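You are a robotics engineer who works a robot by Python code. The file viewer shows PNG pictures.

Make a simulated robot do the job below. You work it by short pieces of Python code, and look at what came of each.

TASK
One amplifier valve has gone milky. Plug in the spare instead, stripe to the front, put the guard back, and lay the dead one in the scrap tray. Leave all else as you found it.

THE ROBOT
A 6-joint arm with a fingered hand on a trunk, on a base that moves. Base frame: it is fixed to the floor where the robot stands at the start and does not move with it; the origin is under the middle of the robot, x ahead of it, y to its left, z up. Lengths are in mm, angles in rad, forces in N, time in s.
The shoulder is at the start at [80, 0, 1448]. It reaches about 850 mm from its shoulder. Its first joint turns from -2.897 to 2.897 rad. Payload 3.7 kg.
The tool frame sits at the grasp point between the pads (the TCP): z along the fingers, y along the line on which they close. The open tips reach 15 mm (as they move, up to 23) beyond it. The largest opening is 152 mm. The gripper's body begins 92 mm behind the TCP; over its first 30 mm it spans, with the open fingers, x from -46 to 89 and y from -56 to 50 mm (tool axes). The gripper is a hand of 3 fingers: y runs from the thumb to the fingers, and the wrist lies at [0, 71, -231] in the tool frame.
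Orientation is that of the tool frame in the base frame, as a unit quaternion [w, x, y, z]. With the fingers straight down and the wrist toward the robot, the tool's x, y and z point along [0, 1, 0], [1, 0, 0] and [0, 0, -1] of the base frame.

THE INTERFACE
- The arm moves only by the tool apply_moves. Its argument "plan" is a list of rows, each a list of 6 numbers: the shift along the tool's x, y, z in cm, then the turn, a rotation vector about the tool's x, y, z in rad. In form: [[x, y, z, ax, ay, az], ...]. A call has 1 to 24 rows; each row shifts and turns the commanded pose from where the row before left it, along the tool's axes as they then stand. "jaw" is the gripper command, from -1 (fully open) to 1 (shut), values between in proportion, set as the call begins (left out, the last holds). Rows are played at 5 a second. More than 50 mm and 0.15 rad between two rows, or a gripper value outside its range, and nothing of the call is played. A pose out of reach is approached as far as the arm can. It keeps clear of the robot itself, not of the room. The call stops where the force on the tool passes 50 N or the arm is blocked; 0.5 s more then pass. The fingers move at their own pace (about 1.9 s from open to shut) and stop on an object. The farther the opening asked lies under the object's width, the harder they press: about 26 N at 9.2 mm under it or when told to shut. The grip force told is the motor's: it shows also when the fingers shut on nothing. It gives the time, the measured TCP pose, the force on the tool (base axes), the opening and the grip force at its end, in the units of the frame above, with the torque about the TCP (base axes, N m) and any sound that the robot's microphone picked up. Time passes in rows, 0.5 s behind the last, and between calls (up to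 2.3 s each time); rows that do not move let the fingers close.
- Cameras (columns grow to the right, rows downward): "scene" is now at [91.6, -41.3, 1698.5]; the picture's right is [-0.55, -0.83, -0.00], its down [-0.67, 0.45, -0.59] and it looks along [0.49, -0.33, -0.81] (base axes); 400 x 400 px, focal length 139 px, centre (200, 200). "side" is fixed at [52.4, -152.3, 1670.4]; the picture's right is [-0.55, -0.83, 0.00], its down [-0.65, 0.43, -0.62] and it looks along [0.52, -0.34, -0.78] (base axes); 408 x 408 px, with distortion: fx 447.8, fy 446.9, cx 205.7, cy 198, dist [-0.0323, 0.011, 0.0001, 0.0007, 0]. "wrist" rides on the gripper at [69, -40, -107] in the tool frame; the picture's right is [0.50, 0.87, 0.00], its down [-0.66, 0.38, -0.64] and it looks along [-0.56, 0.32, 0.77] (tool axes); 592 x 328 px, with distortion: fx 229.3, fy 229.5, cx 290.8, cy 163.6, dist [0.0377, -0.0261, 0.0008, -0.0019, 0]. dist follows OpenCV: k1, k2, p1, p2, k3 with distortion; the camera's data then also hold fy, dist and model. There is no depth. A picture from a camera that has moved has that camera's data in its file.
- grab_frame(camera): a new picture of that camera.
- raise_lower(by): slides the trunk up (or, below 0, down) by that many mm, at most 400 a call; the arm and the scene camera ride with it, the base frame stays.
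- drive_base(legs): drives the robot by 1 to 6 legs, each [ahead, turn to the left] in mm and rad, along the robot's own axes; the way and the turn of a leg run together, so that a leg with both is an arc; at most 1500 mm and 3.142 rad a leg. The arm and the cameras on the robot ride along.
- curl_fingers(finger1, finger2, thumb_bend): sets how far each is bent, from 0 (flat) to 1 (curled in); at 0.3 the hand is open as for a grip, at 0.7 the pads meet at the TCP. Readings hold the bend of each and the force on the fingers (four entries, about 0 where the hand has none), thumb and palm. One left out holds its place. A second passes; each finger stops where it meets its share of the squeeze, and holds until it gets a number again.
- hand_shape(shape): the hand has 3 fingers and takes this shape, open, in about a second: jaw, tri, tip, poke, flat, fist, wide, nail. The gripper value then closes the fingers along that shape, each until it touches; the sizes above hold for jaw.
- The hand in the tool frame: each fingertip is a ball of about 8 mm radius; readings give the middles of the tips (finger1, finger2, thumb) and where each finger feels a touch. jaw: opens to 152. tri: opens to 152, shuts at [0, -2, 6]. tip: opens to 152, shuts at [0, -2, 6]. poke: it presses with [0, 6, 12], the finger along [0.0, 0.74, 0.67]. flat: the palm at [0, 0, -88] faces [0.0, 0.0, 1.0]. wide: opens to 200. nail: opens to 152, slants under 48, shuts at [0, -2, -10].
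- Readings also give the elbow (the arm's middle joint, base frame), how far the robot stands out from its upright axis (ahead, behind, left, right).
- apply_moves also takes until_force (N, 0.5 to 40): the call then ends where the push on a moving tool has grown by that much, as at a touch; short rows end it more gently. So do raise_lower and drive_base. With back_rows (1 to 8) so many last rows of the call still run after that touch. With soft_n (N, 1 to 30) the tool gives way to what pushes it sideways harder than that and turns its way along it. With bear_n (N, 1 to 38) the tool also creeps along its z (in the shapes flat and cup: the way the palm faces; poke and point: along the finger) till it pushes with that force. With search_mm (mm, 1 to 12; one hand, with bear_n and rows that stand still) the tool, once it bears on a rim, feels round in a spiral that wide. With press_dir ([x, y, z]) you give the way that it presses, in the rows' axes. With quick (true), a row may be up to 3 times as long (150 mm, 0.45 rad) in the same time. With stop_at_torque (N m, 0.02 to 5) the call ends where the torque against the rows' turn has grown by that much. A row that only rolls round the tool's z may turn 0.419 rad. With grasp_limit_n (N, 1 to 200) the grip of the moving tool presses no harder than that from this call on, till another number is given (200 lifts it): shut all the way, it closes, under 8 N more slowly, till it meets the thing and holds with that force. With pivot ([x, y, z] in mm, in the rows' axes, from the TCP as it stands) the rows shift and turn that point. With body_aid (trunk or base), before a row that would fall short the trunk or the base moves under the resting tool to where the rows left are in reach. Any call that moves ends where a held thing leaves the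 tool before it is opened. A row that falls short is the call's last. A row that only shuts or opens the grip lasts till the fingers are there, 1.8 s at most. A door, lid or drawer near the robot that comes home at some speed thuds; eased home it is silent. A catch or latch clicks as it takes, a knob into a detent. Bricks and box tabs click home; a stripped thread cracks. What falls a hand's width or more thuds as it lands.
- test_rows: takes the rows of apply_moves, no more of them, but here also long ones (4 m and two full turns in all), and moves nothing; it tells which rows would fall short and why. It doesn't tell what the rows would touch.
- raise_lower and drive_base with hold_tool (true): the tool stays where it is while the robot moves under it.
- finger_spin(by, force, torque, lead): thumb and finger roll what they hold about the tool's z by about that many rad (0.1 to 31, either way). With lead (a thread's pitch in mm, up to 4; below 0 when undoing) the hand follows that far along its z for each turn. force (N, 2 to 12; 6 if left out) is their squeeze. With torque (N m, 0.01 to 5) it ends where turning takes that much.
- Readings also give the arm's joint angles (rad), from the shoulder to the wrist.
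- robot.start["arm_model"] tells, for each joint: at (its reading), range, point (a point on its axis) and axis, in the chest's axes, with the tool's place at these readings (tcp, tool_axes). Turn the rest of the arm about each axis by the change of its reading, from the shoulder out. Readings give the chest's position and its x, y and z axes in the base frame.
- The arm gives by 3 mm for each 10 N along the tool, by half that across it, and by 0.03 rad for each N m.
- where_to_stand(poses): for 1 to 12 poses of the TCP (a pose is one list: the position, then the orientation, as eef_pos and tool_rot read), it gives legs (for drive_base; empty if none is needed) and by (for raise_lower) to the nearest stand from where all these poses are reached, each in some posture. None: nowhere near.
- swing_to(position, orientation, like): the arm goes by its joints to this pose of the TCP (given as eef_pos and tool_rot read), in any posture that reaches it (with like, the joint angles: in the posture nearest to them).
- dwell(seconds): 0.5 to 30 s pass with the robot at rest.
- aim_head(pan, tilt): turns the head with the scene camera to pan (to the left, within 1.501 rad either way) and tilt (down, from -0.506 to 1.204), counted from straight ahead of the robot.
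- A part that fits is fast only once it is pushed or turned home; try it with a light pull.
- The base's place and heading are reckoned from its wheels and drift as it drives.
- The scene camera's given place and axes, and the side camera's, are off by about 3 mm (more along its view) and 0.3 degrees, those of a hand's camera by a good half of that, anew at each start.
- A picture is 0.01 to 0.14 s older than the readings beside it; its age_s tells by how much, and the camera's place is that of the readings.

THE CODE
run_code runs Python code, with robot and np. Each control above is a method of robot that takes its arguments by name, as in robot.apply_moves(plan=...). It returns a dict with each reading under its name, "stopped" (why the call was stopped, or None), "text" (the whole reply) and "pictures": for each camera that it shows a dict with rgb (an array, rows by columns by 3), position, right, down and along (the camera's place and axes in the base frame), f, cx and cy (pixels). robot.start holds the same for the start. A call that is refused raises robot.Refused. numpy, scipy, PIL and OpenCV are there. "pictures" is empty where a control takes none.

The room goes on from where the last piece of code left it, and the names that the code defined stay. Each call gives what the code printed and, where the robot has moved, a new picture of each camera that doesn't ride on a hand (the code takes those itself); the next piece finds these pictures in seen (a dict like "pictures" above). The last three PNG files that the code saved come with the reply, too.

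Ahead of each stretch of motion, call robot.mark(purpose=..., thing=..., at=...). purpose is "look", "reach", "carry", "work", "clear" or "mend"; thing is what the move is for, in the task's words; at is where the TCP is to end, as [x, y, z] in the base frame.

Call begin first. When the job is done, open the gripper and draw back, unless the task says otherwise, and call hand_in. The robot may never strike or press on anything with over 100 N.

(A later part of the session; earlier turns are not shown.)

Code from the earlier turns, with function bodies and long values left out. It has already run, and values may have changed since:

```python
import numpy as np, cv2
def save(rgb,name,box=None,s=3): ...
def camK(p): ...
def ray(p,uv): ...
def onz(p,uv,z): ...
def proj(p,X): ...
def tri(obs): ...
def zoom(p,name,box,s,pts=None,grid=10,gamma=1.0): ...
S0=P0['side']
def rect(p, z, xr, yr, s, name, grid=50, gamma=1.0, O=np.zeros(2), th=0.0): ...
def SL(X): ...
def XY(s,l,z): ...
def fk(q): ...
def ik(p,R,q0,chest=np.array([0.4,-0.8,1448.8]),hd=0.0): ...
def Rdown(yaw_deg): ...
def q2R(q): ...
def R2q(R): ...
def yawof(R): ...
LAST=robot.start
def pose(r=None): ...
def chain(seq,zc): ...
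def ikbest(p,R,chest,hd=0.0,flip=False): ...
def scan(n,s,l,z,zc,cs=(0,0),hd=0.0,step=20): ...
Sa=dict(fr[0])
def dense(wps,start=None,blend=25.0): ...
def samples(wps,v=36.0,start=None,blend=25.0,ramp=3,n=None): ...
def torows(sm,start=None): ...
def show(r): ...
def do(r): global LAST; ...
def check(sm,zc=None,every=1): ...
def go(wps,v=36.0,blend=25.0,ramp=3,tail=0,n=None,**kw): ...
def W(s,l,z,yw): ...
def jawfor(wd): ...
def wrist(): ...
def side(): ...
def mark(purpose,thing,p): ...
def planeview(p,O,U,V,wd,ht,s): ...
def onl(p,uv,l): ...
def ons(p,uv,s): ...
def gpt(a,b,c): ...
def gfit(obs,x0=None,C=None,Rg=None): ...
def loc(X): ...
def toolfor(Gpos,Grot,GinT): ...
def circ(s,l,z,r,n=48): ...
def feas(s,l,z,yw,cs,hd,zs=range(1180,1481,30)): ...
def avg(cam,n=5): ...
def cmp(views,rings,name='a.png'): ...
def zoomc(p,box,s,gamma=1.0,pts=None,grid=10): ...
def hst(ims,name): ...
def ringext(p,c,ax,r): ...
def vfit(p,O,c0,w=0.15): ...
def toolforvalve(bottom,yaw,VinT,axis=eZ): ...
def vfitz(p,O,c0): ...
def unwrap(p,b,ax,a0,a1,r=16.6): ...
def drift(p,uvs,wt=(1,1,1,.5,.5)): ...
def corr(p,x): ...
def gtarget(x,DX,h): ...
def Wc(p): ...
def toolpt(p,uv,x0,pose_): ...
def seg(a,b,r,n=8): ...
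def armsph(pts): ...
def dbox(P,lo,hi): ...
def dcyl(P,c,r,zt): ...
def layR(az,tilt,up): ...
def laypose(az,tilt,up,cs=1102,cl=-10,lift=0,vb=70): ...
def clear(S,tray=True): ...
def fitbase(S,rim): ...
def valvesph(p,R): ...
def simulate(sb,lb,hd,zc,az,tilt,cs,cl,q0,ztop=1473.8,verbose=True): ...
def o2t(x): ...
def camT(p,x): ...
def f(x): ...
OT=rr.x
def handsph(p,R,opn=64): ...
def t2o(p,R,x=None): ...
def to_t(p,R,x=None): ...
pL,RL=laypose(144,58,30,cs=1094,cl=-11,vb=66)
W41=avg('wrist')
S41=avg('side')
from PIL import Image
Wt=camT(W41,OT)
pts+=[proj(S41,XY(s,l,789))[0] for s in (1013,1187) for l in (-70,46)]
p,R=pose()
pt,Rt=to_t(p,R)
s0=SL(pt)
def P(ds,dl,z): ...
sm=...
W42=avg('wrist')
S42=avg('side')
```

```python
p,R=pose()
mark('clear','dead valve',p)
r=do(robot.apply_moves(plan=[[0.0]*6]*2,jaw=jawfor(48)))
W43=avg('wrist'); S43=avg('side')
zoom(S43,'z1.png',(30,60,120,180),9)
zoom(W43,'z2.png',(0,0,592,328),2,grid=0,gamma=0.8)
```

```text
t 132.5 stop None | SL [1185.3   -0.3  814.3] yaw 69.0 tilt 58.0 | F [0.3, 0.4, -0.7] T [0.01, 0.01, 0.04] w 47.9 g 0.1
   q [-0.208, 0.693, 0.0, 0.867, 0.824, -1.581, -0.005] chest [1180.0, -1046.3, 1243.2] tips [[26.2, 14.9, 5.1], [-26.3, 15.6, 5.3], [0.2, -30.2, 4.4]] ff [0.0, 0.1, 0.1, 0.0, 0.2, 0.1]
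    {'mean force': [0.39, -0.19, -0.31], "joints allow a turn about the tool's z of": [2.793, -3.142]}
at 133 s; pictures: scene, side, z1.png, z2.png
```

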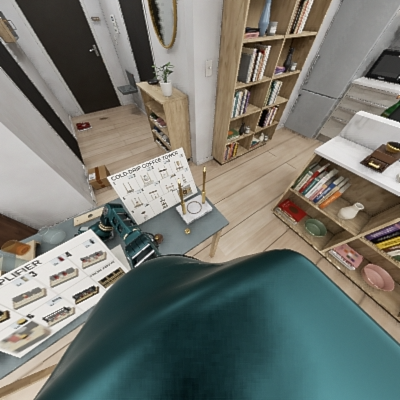

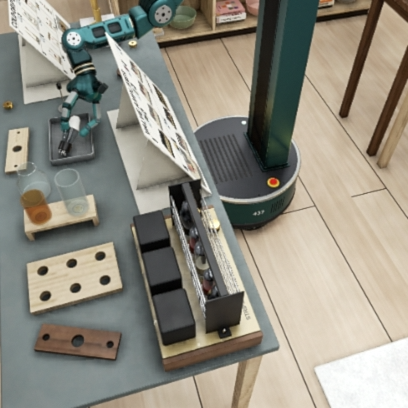

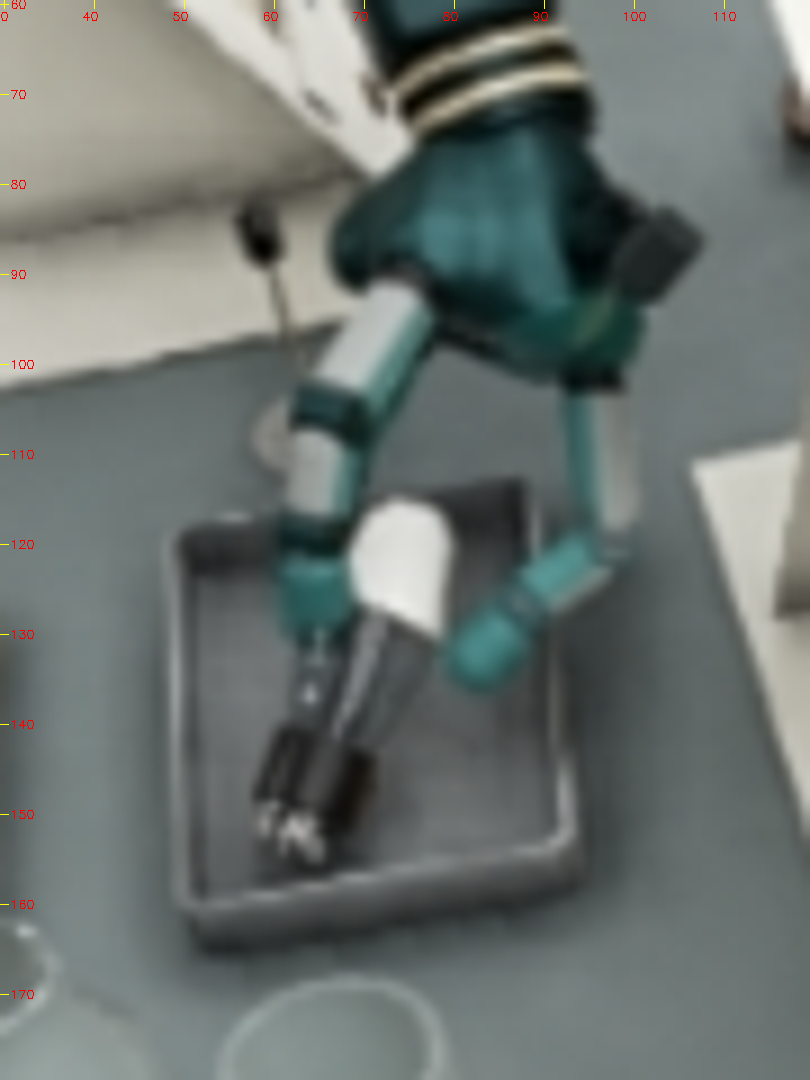

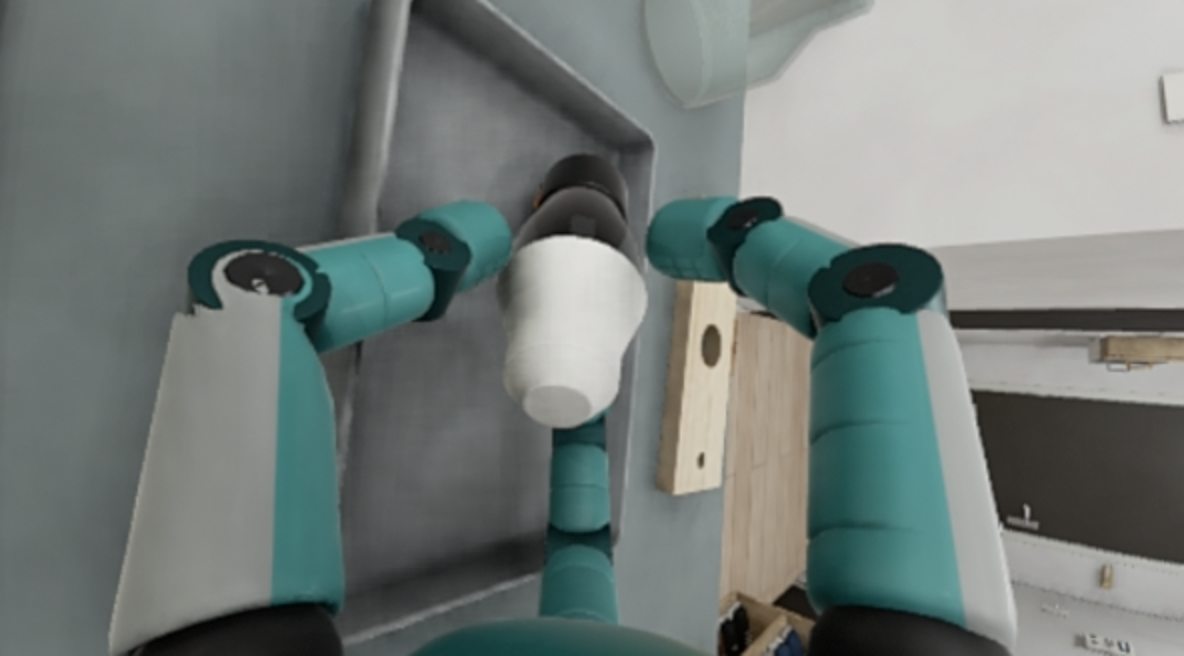

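```python
r=do(robot.apply_moves(plan=[[0.0]*6]*2,jaw=jawfor(55)))
W44=avg('wrist'); S44=avg('side')
zoom(S44,'z1.png',(30,60,120,180),9)
zoom(W44,'z2.png',(0,0,592,328),2,grid=0,gamma=0.8)
```

```text
t 133.3 stop None | SL [1185.3   -0.3  814.6] yaw 69.0 tilt 58.0 | F [-0.2, -0.1, -0.5] T [0.0, -0.05, -0.01] w 54.3 g 0.1
   q [-0.208, 0.693, 0.0, 0.869, 0.824, -1.583, -0.005] chest [1180.0, -1046.3, 1243.2] tips [[30.2, 17.7, 6.0], [-30.9, 18.2, 5.9], [-0.4, -35.3, 5.8]] ff [0.1, 0.1, 0.0, 0.0, 0.0, 0.1]
    {'mean force': [0.26, -0.07, -0.07], "joints allow a turn about the tool's z of": [2.793, -3.142]}
at 134 s; pictures: scene, side, z1.png, z2.png
```

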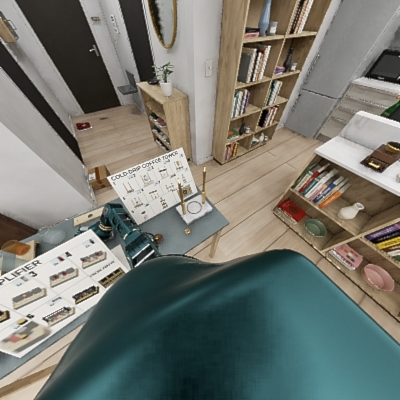

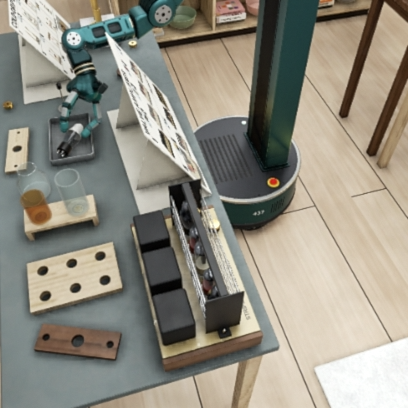

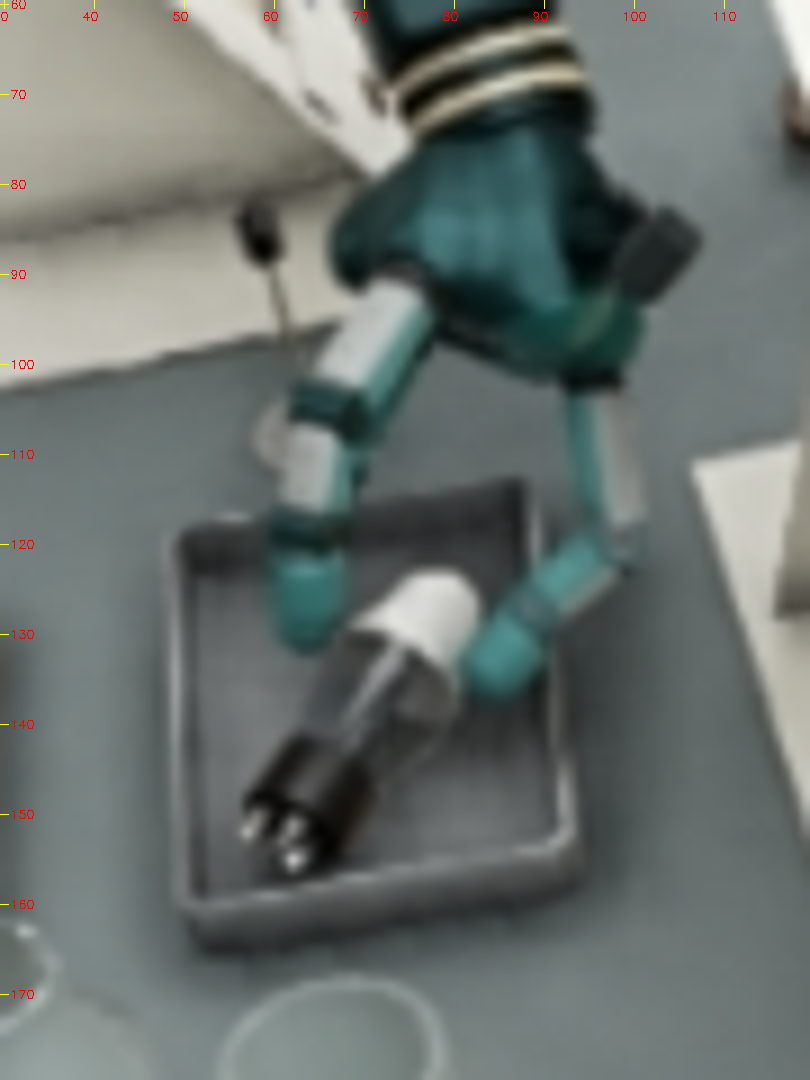

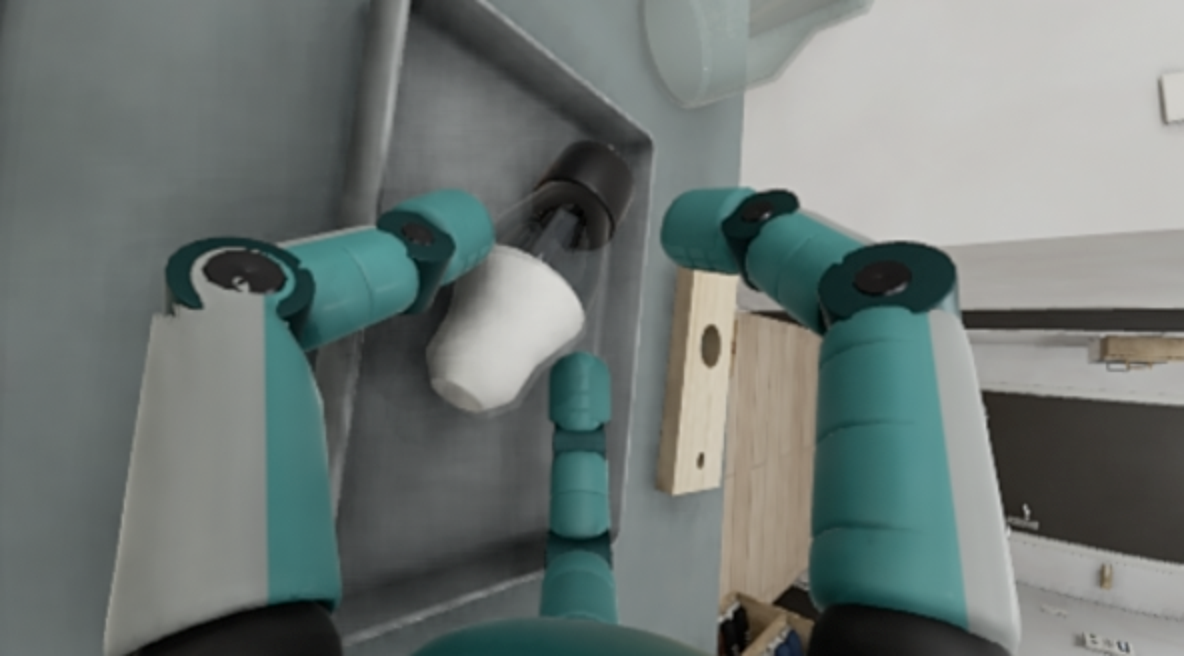

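```python
p,R=pose(); pt,Rt=to_t(p,R)
for dz in (0,30,60,90,120,150,180,225,260,300):
    print(dz, clear(handsph(pt+[0,0,dz],Rt,55)), clear(handsph(pt+[0,0,dz],Rt,152)))
print(robot.test_rows(plan=torows([(p+[0,0,60],R),(p+[0,0,200],R)]))['text'])
```

```text
0 {'card': 24, 'guard': 390, 'glass': 213, 'carafe': 130, 'stand': 42, 'card2': 65, 'pole': 288, 'wall': 2, 'floor': 19} {'card': 13, 'guard': 367, 'glass': 193, 'carafe': 106, 'stand': 32, 'card2': 65, 'pole': 288, 'wall': -11, 'floor': -2}
30 {'card': 28, 'guard': 390, 'glass': 213, 'carafe': 130, 'stand': 53, 'card2': 75, 'pole': 288, 'wall': 30, 'floor': 49} {'card': 16, 'guard': 367, 'glass': 193, 'carafe': 115, 'stand': 32, 'card2': 75, 'pole': 288, 'wall': 14, 'floor': 28}
60 {'card': 32, 'guard': 390, 'glass': 213, 'carafe': 135, 'stand': 57, 'card2': 86, 'pole': 288, 'wall': 59, 'floor': 79} {'card': 20, 'guard': 367, 'glass': 194, 'carafe': 130, 'stand': 32, 'card2': 86, 'pole': 288, 'wall': 41, 'floor': 58}
90 {'card': 36, 'guard': 392, 'glass': 214, 'carafe': 146, 'stand': 70, 'card2': 97, 'pole': 288, 'wall': 89, 'floor': 109} {'card': 24, 'guard': 367, 'glass': 200, 'carafe': 149, 'stand': 43, 'card2': 90, 'pole': 288, 'wall': 70, 'floor': 88}
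120 {'card': 28, 'guard': 395, 'glass': 218, 'carafe': 162, 'stand': 90, 'card2': 110, 'pole': 288, 'wall': 118, 'floor': 139} {'card': 28, 'guard': 367, 'glass': 210, 'carafe': 171, 'stand': 65, 'card2': 89, 'pole': 288, 'wall': 99, 'floor': 118}
150 {'card': 32, 'guard': 395, 'glass': 224, 'carafe': 180, 'stand': 114, 'card2': 118, 'pole': 288, 'wall': 148, 'floor': 169} {'card': 32, 'guard': 367, 'glass': 220, 'carafe': 192, 'stand': 91, 'card2': 90, 'pole': 288, 'wall': 129, 'floor': 148}
180 {'card': 36, 'guard': 396, 'glass': 230, 'carafe': 195, 'stand': 140, 'card2': 123, 'pole': 288, 'wall': 178, 'floor': 199} {'card': 35, 'guard': 367, 'glass': 223, 'carafe': 204, 'stand': 117, 'card2': 94, 'pole': 288, 'wall': 158, 'floor': 178}
225 {'card': 55, 'guard': 400, 'glass': 245, 'carafe': 223, 'stand': 181, 'card2': 133, 'pole': 288, 'wall': 223, 'floor': 244} {'card': 29, 'guard': 369, 'glass': 234, 'carafe': 227, 'stand': 157, 'card2': 102, 'pole': 288, 'wall': 203, 'floor': 223}
260 {'card': 66, 'guard': 407, 'glass': 261, 'carafe': 248, 'stand': 215, 'card2': 143, 'pole': 288, 'wall': 258, 'floor': 279} {'card': 36, 'guard': 374, 'glass': 248, 'carafe': 249, 'stand': 189, 'card2': 111, 'pole': 288, 'wall': 238, 'floor': 258}
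300 {'card': 92, 'guard': 417, 'glass': 284, 'carafe': 280, 'stand': 253, 'card2': 157, 'pole': 288, 'wall': 298, 'floor': 319} {'card': 65, 'guard': 384, 'glass': 269, 'carafe': 278, 'stand': 227, 'card2': 126, 'pole': 288, 'wall': 278, 'floor': 298}
every row is in reach
fingertips at the last pose, as now bent (base frame): [[1117.0, -339.0, 1039.0], [1159.0, -345.0, 995.0], [1107.0, -380.0, 995.0]]
at 134 s; pictures: scene, side
```

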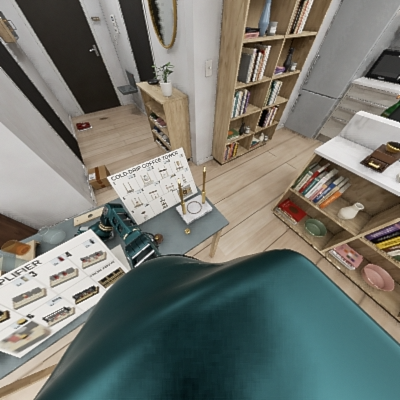

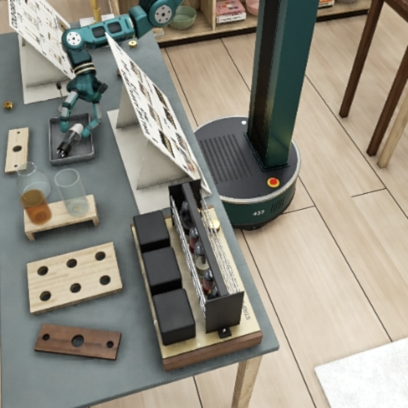

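```python
p,R=pose()
mark('clear','dead valve',p+[0,0,300])
r=do(robot.raise_lower(by=215))
if r['stopped'] is None:
    p1,R1=pose()
    sm=[(p1+[0,0,z],R1) for z in (8,20,35,50,64,75,82,85)]
    r=do(robot.apply_moves(plan=torows(sm),jaw=-1))
W45=avg('wrist'); S45=avg('side'); C45=avg('scene')
Image.fromarray(np.hstack([np.array(Image.fromarray(S0['rgb']).resize((816,816),Image.LANCZOS)),np.array(Image.fromarray(S45['rgb']).resize((816,816),Image.LANCZOS))])).save('cmp.png')
zoom(S45,'z1.png',(0,60,130,190),7)
zoom(W45,'z2.png',(0,0,592,328),2,grid=0,gamma=0.8)
```

```text
t 136.5 stop None | SL [1184.4   -0.8 1027.5] yaw 69.0 tilt 58.0 | F [-0.3, 0.2, 0.4] T [0.02, 0.01, 0.01] w 54.5 g 0.0
   q [-0.209, 0.689, 0.0, 0.88, 0.824, -1.587, 0.002] chest [1181.7, -1048.2, 1456.6] tips [[30.2, 17.7, 6.0], [-30.9, 18.2, 5.9], [-0.5, -36.2, 5.8]] ff [0.0, 0.0, 0.0, 0.1, 0.1, 0.0]
t 138.5 stop None | SL [1185.2    0.1 1112.5] yaw 69.0 tilt 58.0 | F [0.4, 0.4, -0.7] T [0.03, 0.03, 0.0] w 151.8 g 0.0
   q [-0.206, 0.695, 0.0, 1.194, 0.853, -1.803, 0.239] chest [1181.7, -1048.1, 1456.6] tips [[72.8, 42.0, 5.7], [-73.1, 42.0, 5.7], [0.4, -85.3, 5.9]] ff [0.0, 0.0, 0.0, 0.1, 0.0, 0.0]
    {"joints allow a turn about the tool's z of": [2.443, -3.316]}
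at 139 s; pictures: scene, side, cmp.png, z1.png, z2.png
```

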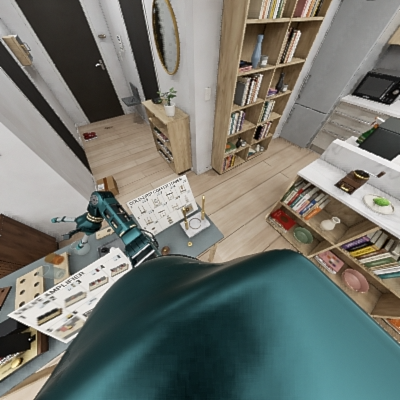

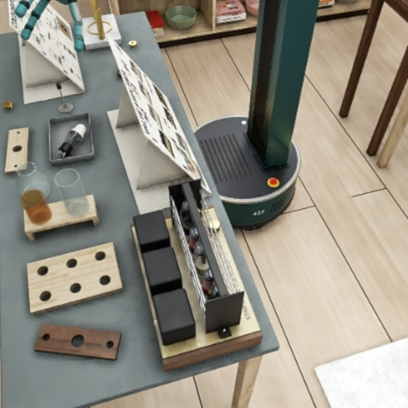

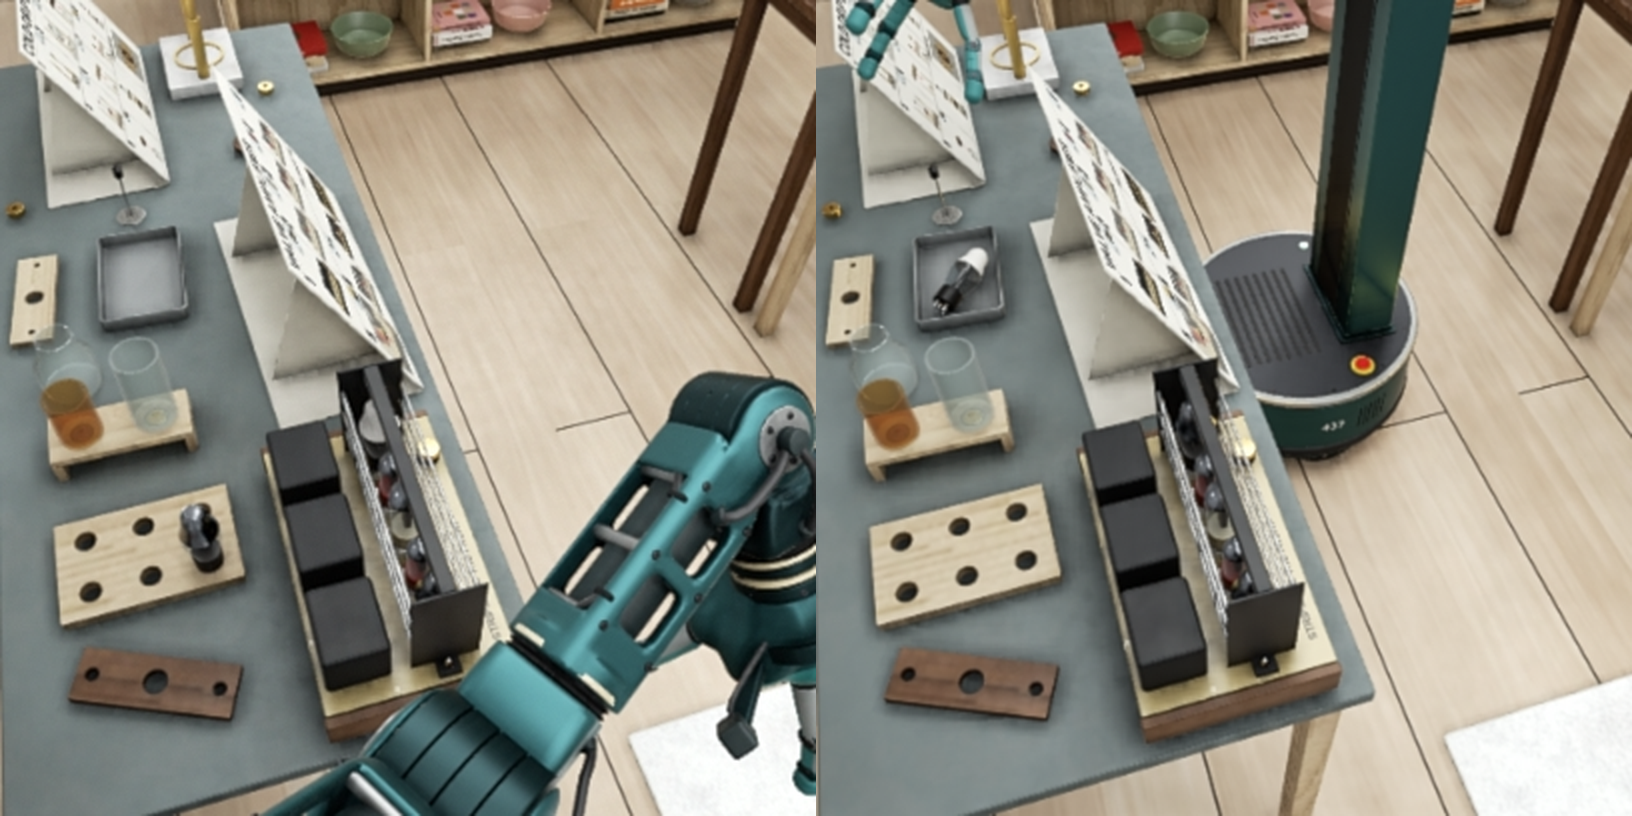

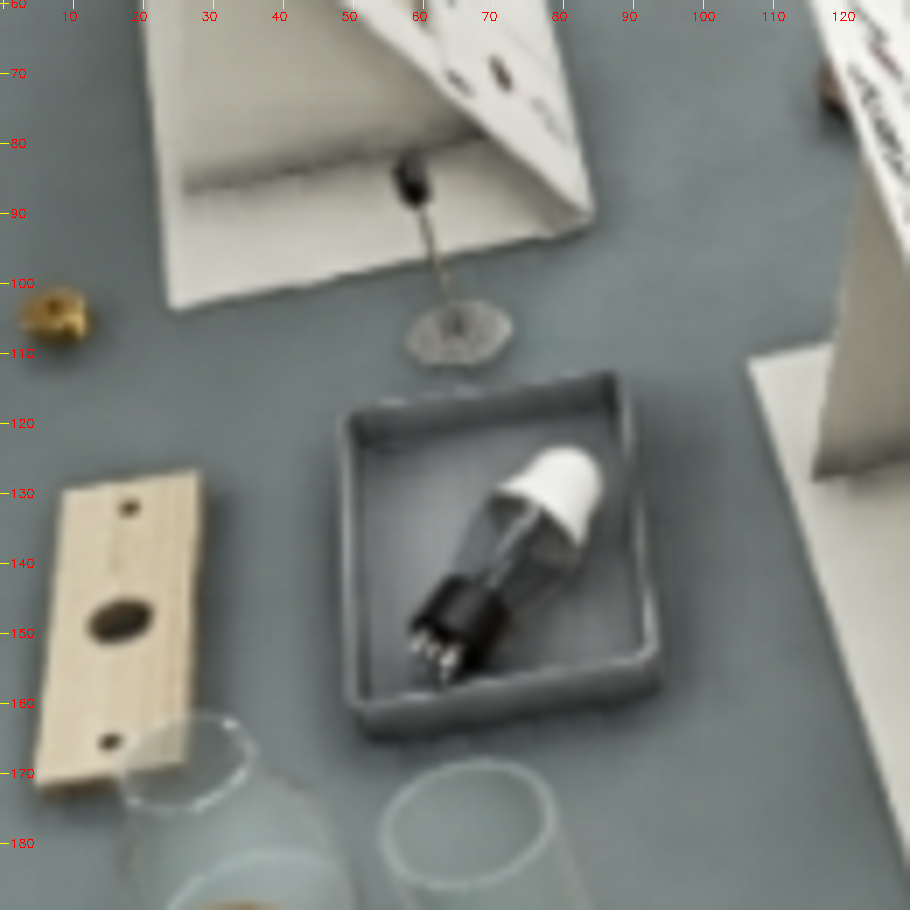

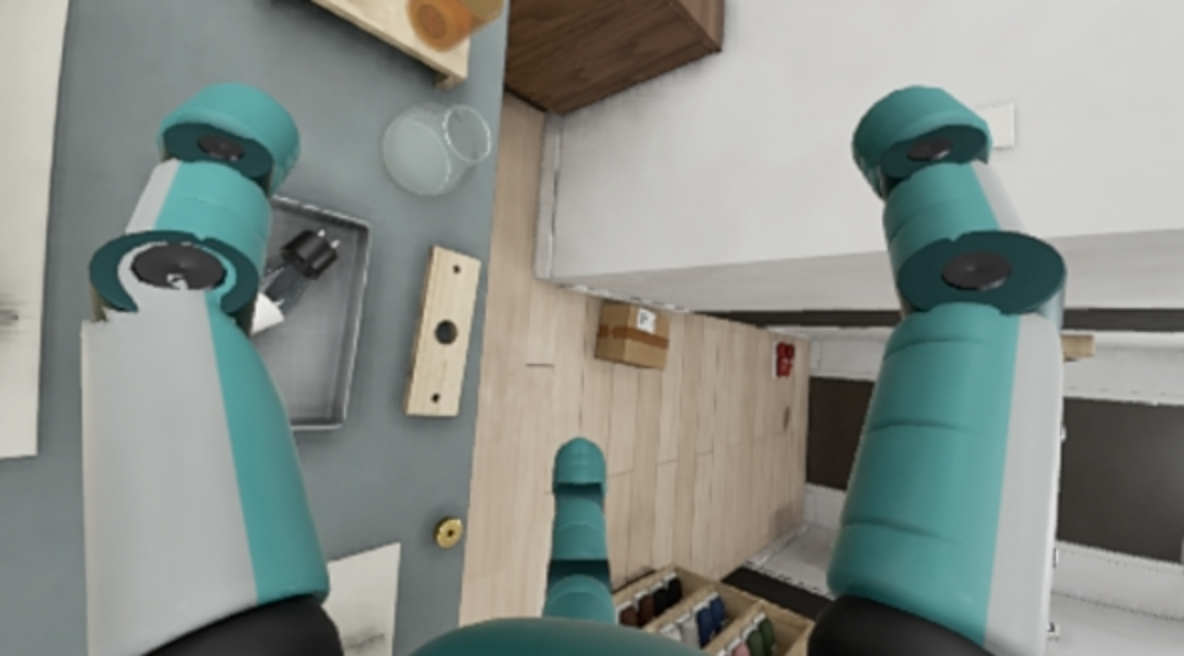

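```python
S46=avg('side',8)
A=Sa['rgb'].astype(float);B=S46['rgb'].astype(float)
B=B*A[200:400,0:130].mean((0,1))/B[200:400,0:130].mean((0,1))
d=np.abs(A-B).mean(2)
Image.fromarray(np.clip(d*5,0,255).astype(np.uint8)).resize((816,816),Image.BICUBIC).save('diff.png')
print('change in tray since last picture', np.abs(S46['rgb'][110:165,48:95].astype(float)-S45['rgb'][110:165,48:95]).mean())
a=np.array(Image.fromarray(Sa['rgb']).crop((125,170,275,380)).resize((750,1050),Image.BICUBIC));b=np.array(Image.fromarray(S46['rgb']).crop((125,170,275,380)).resize((750,1050),Image.BICUBIC))
Image.fromarray((255*(np.hstack([a,b])/255.)**0.7).astype(np.uint8)).save('amp.png')
```

```text
change in tray since last picture 0.3685364281108962
at 139 s; pictures: diff.png, amp.png
```

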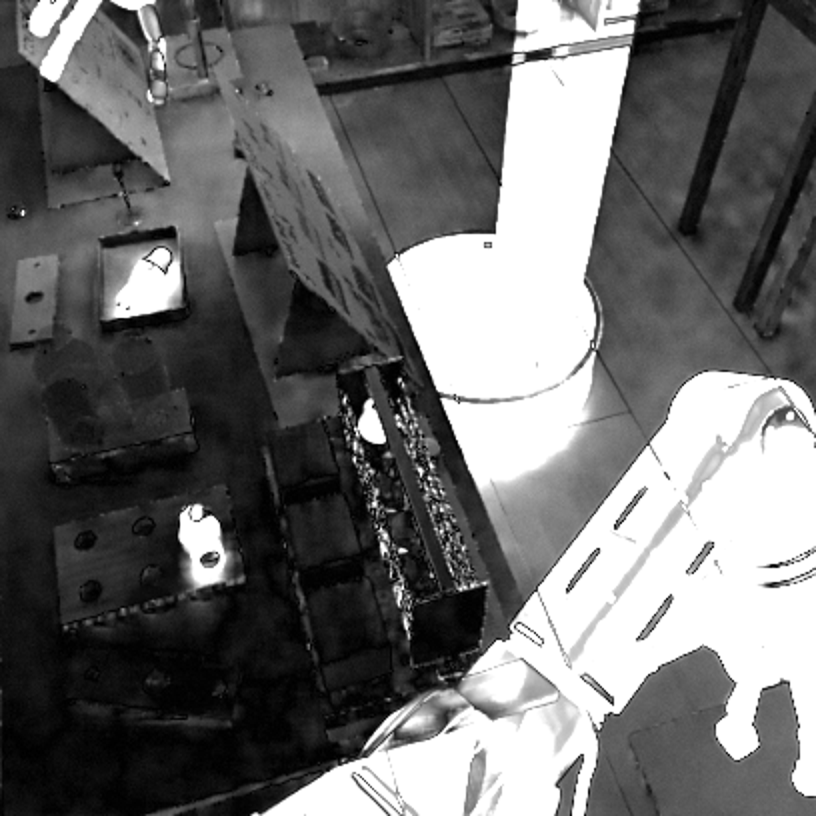

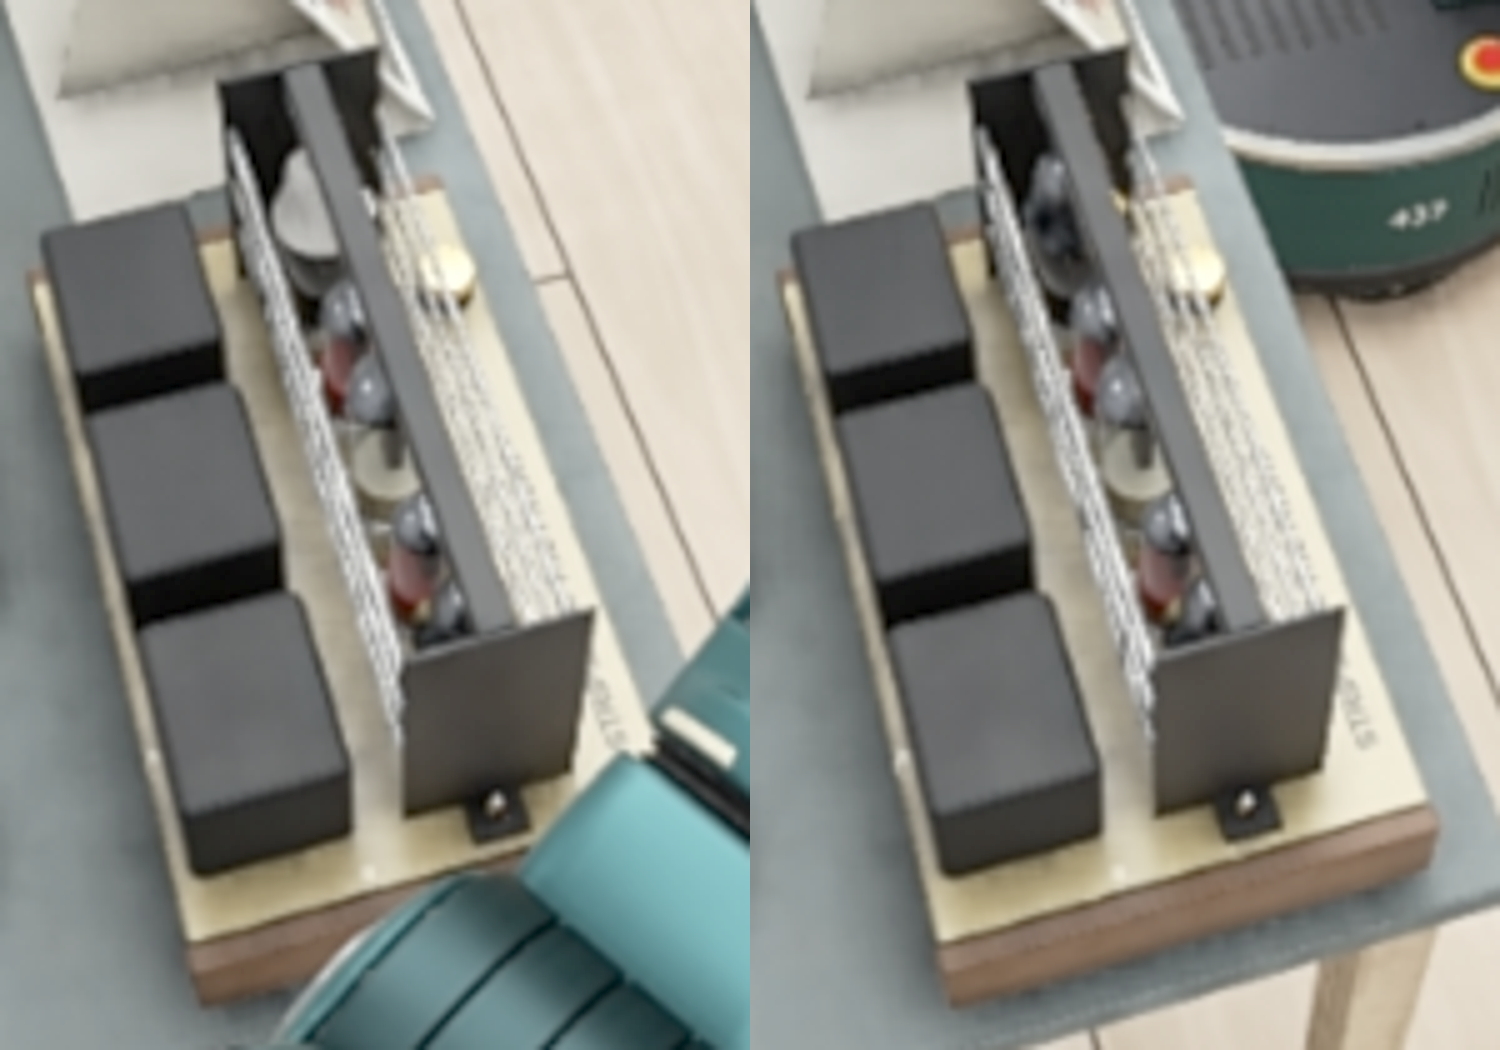

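Request:
hand_in()

```text
Handed in.
```

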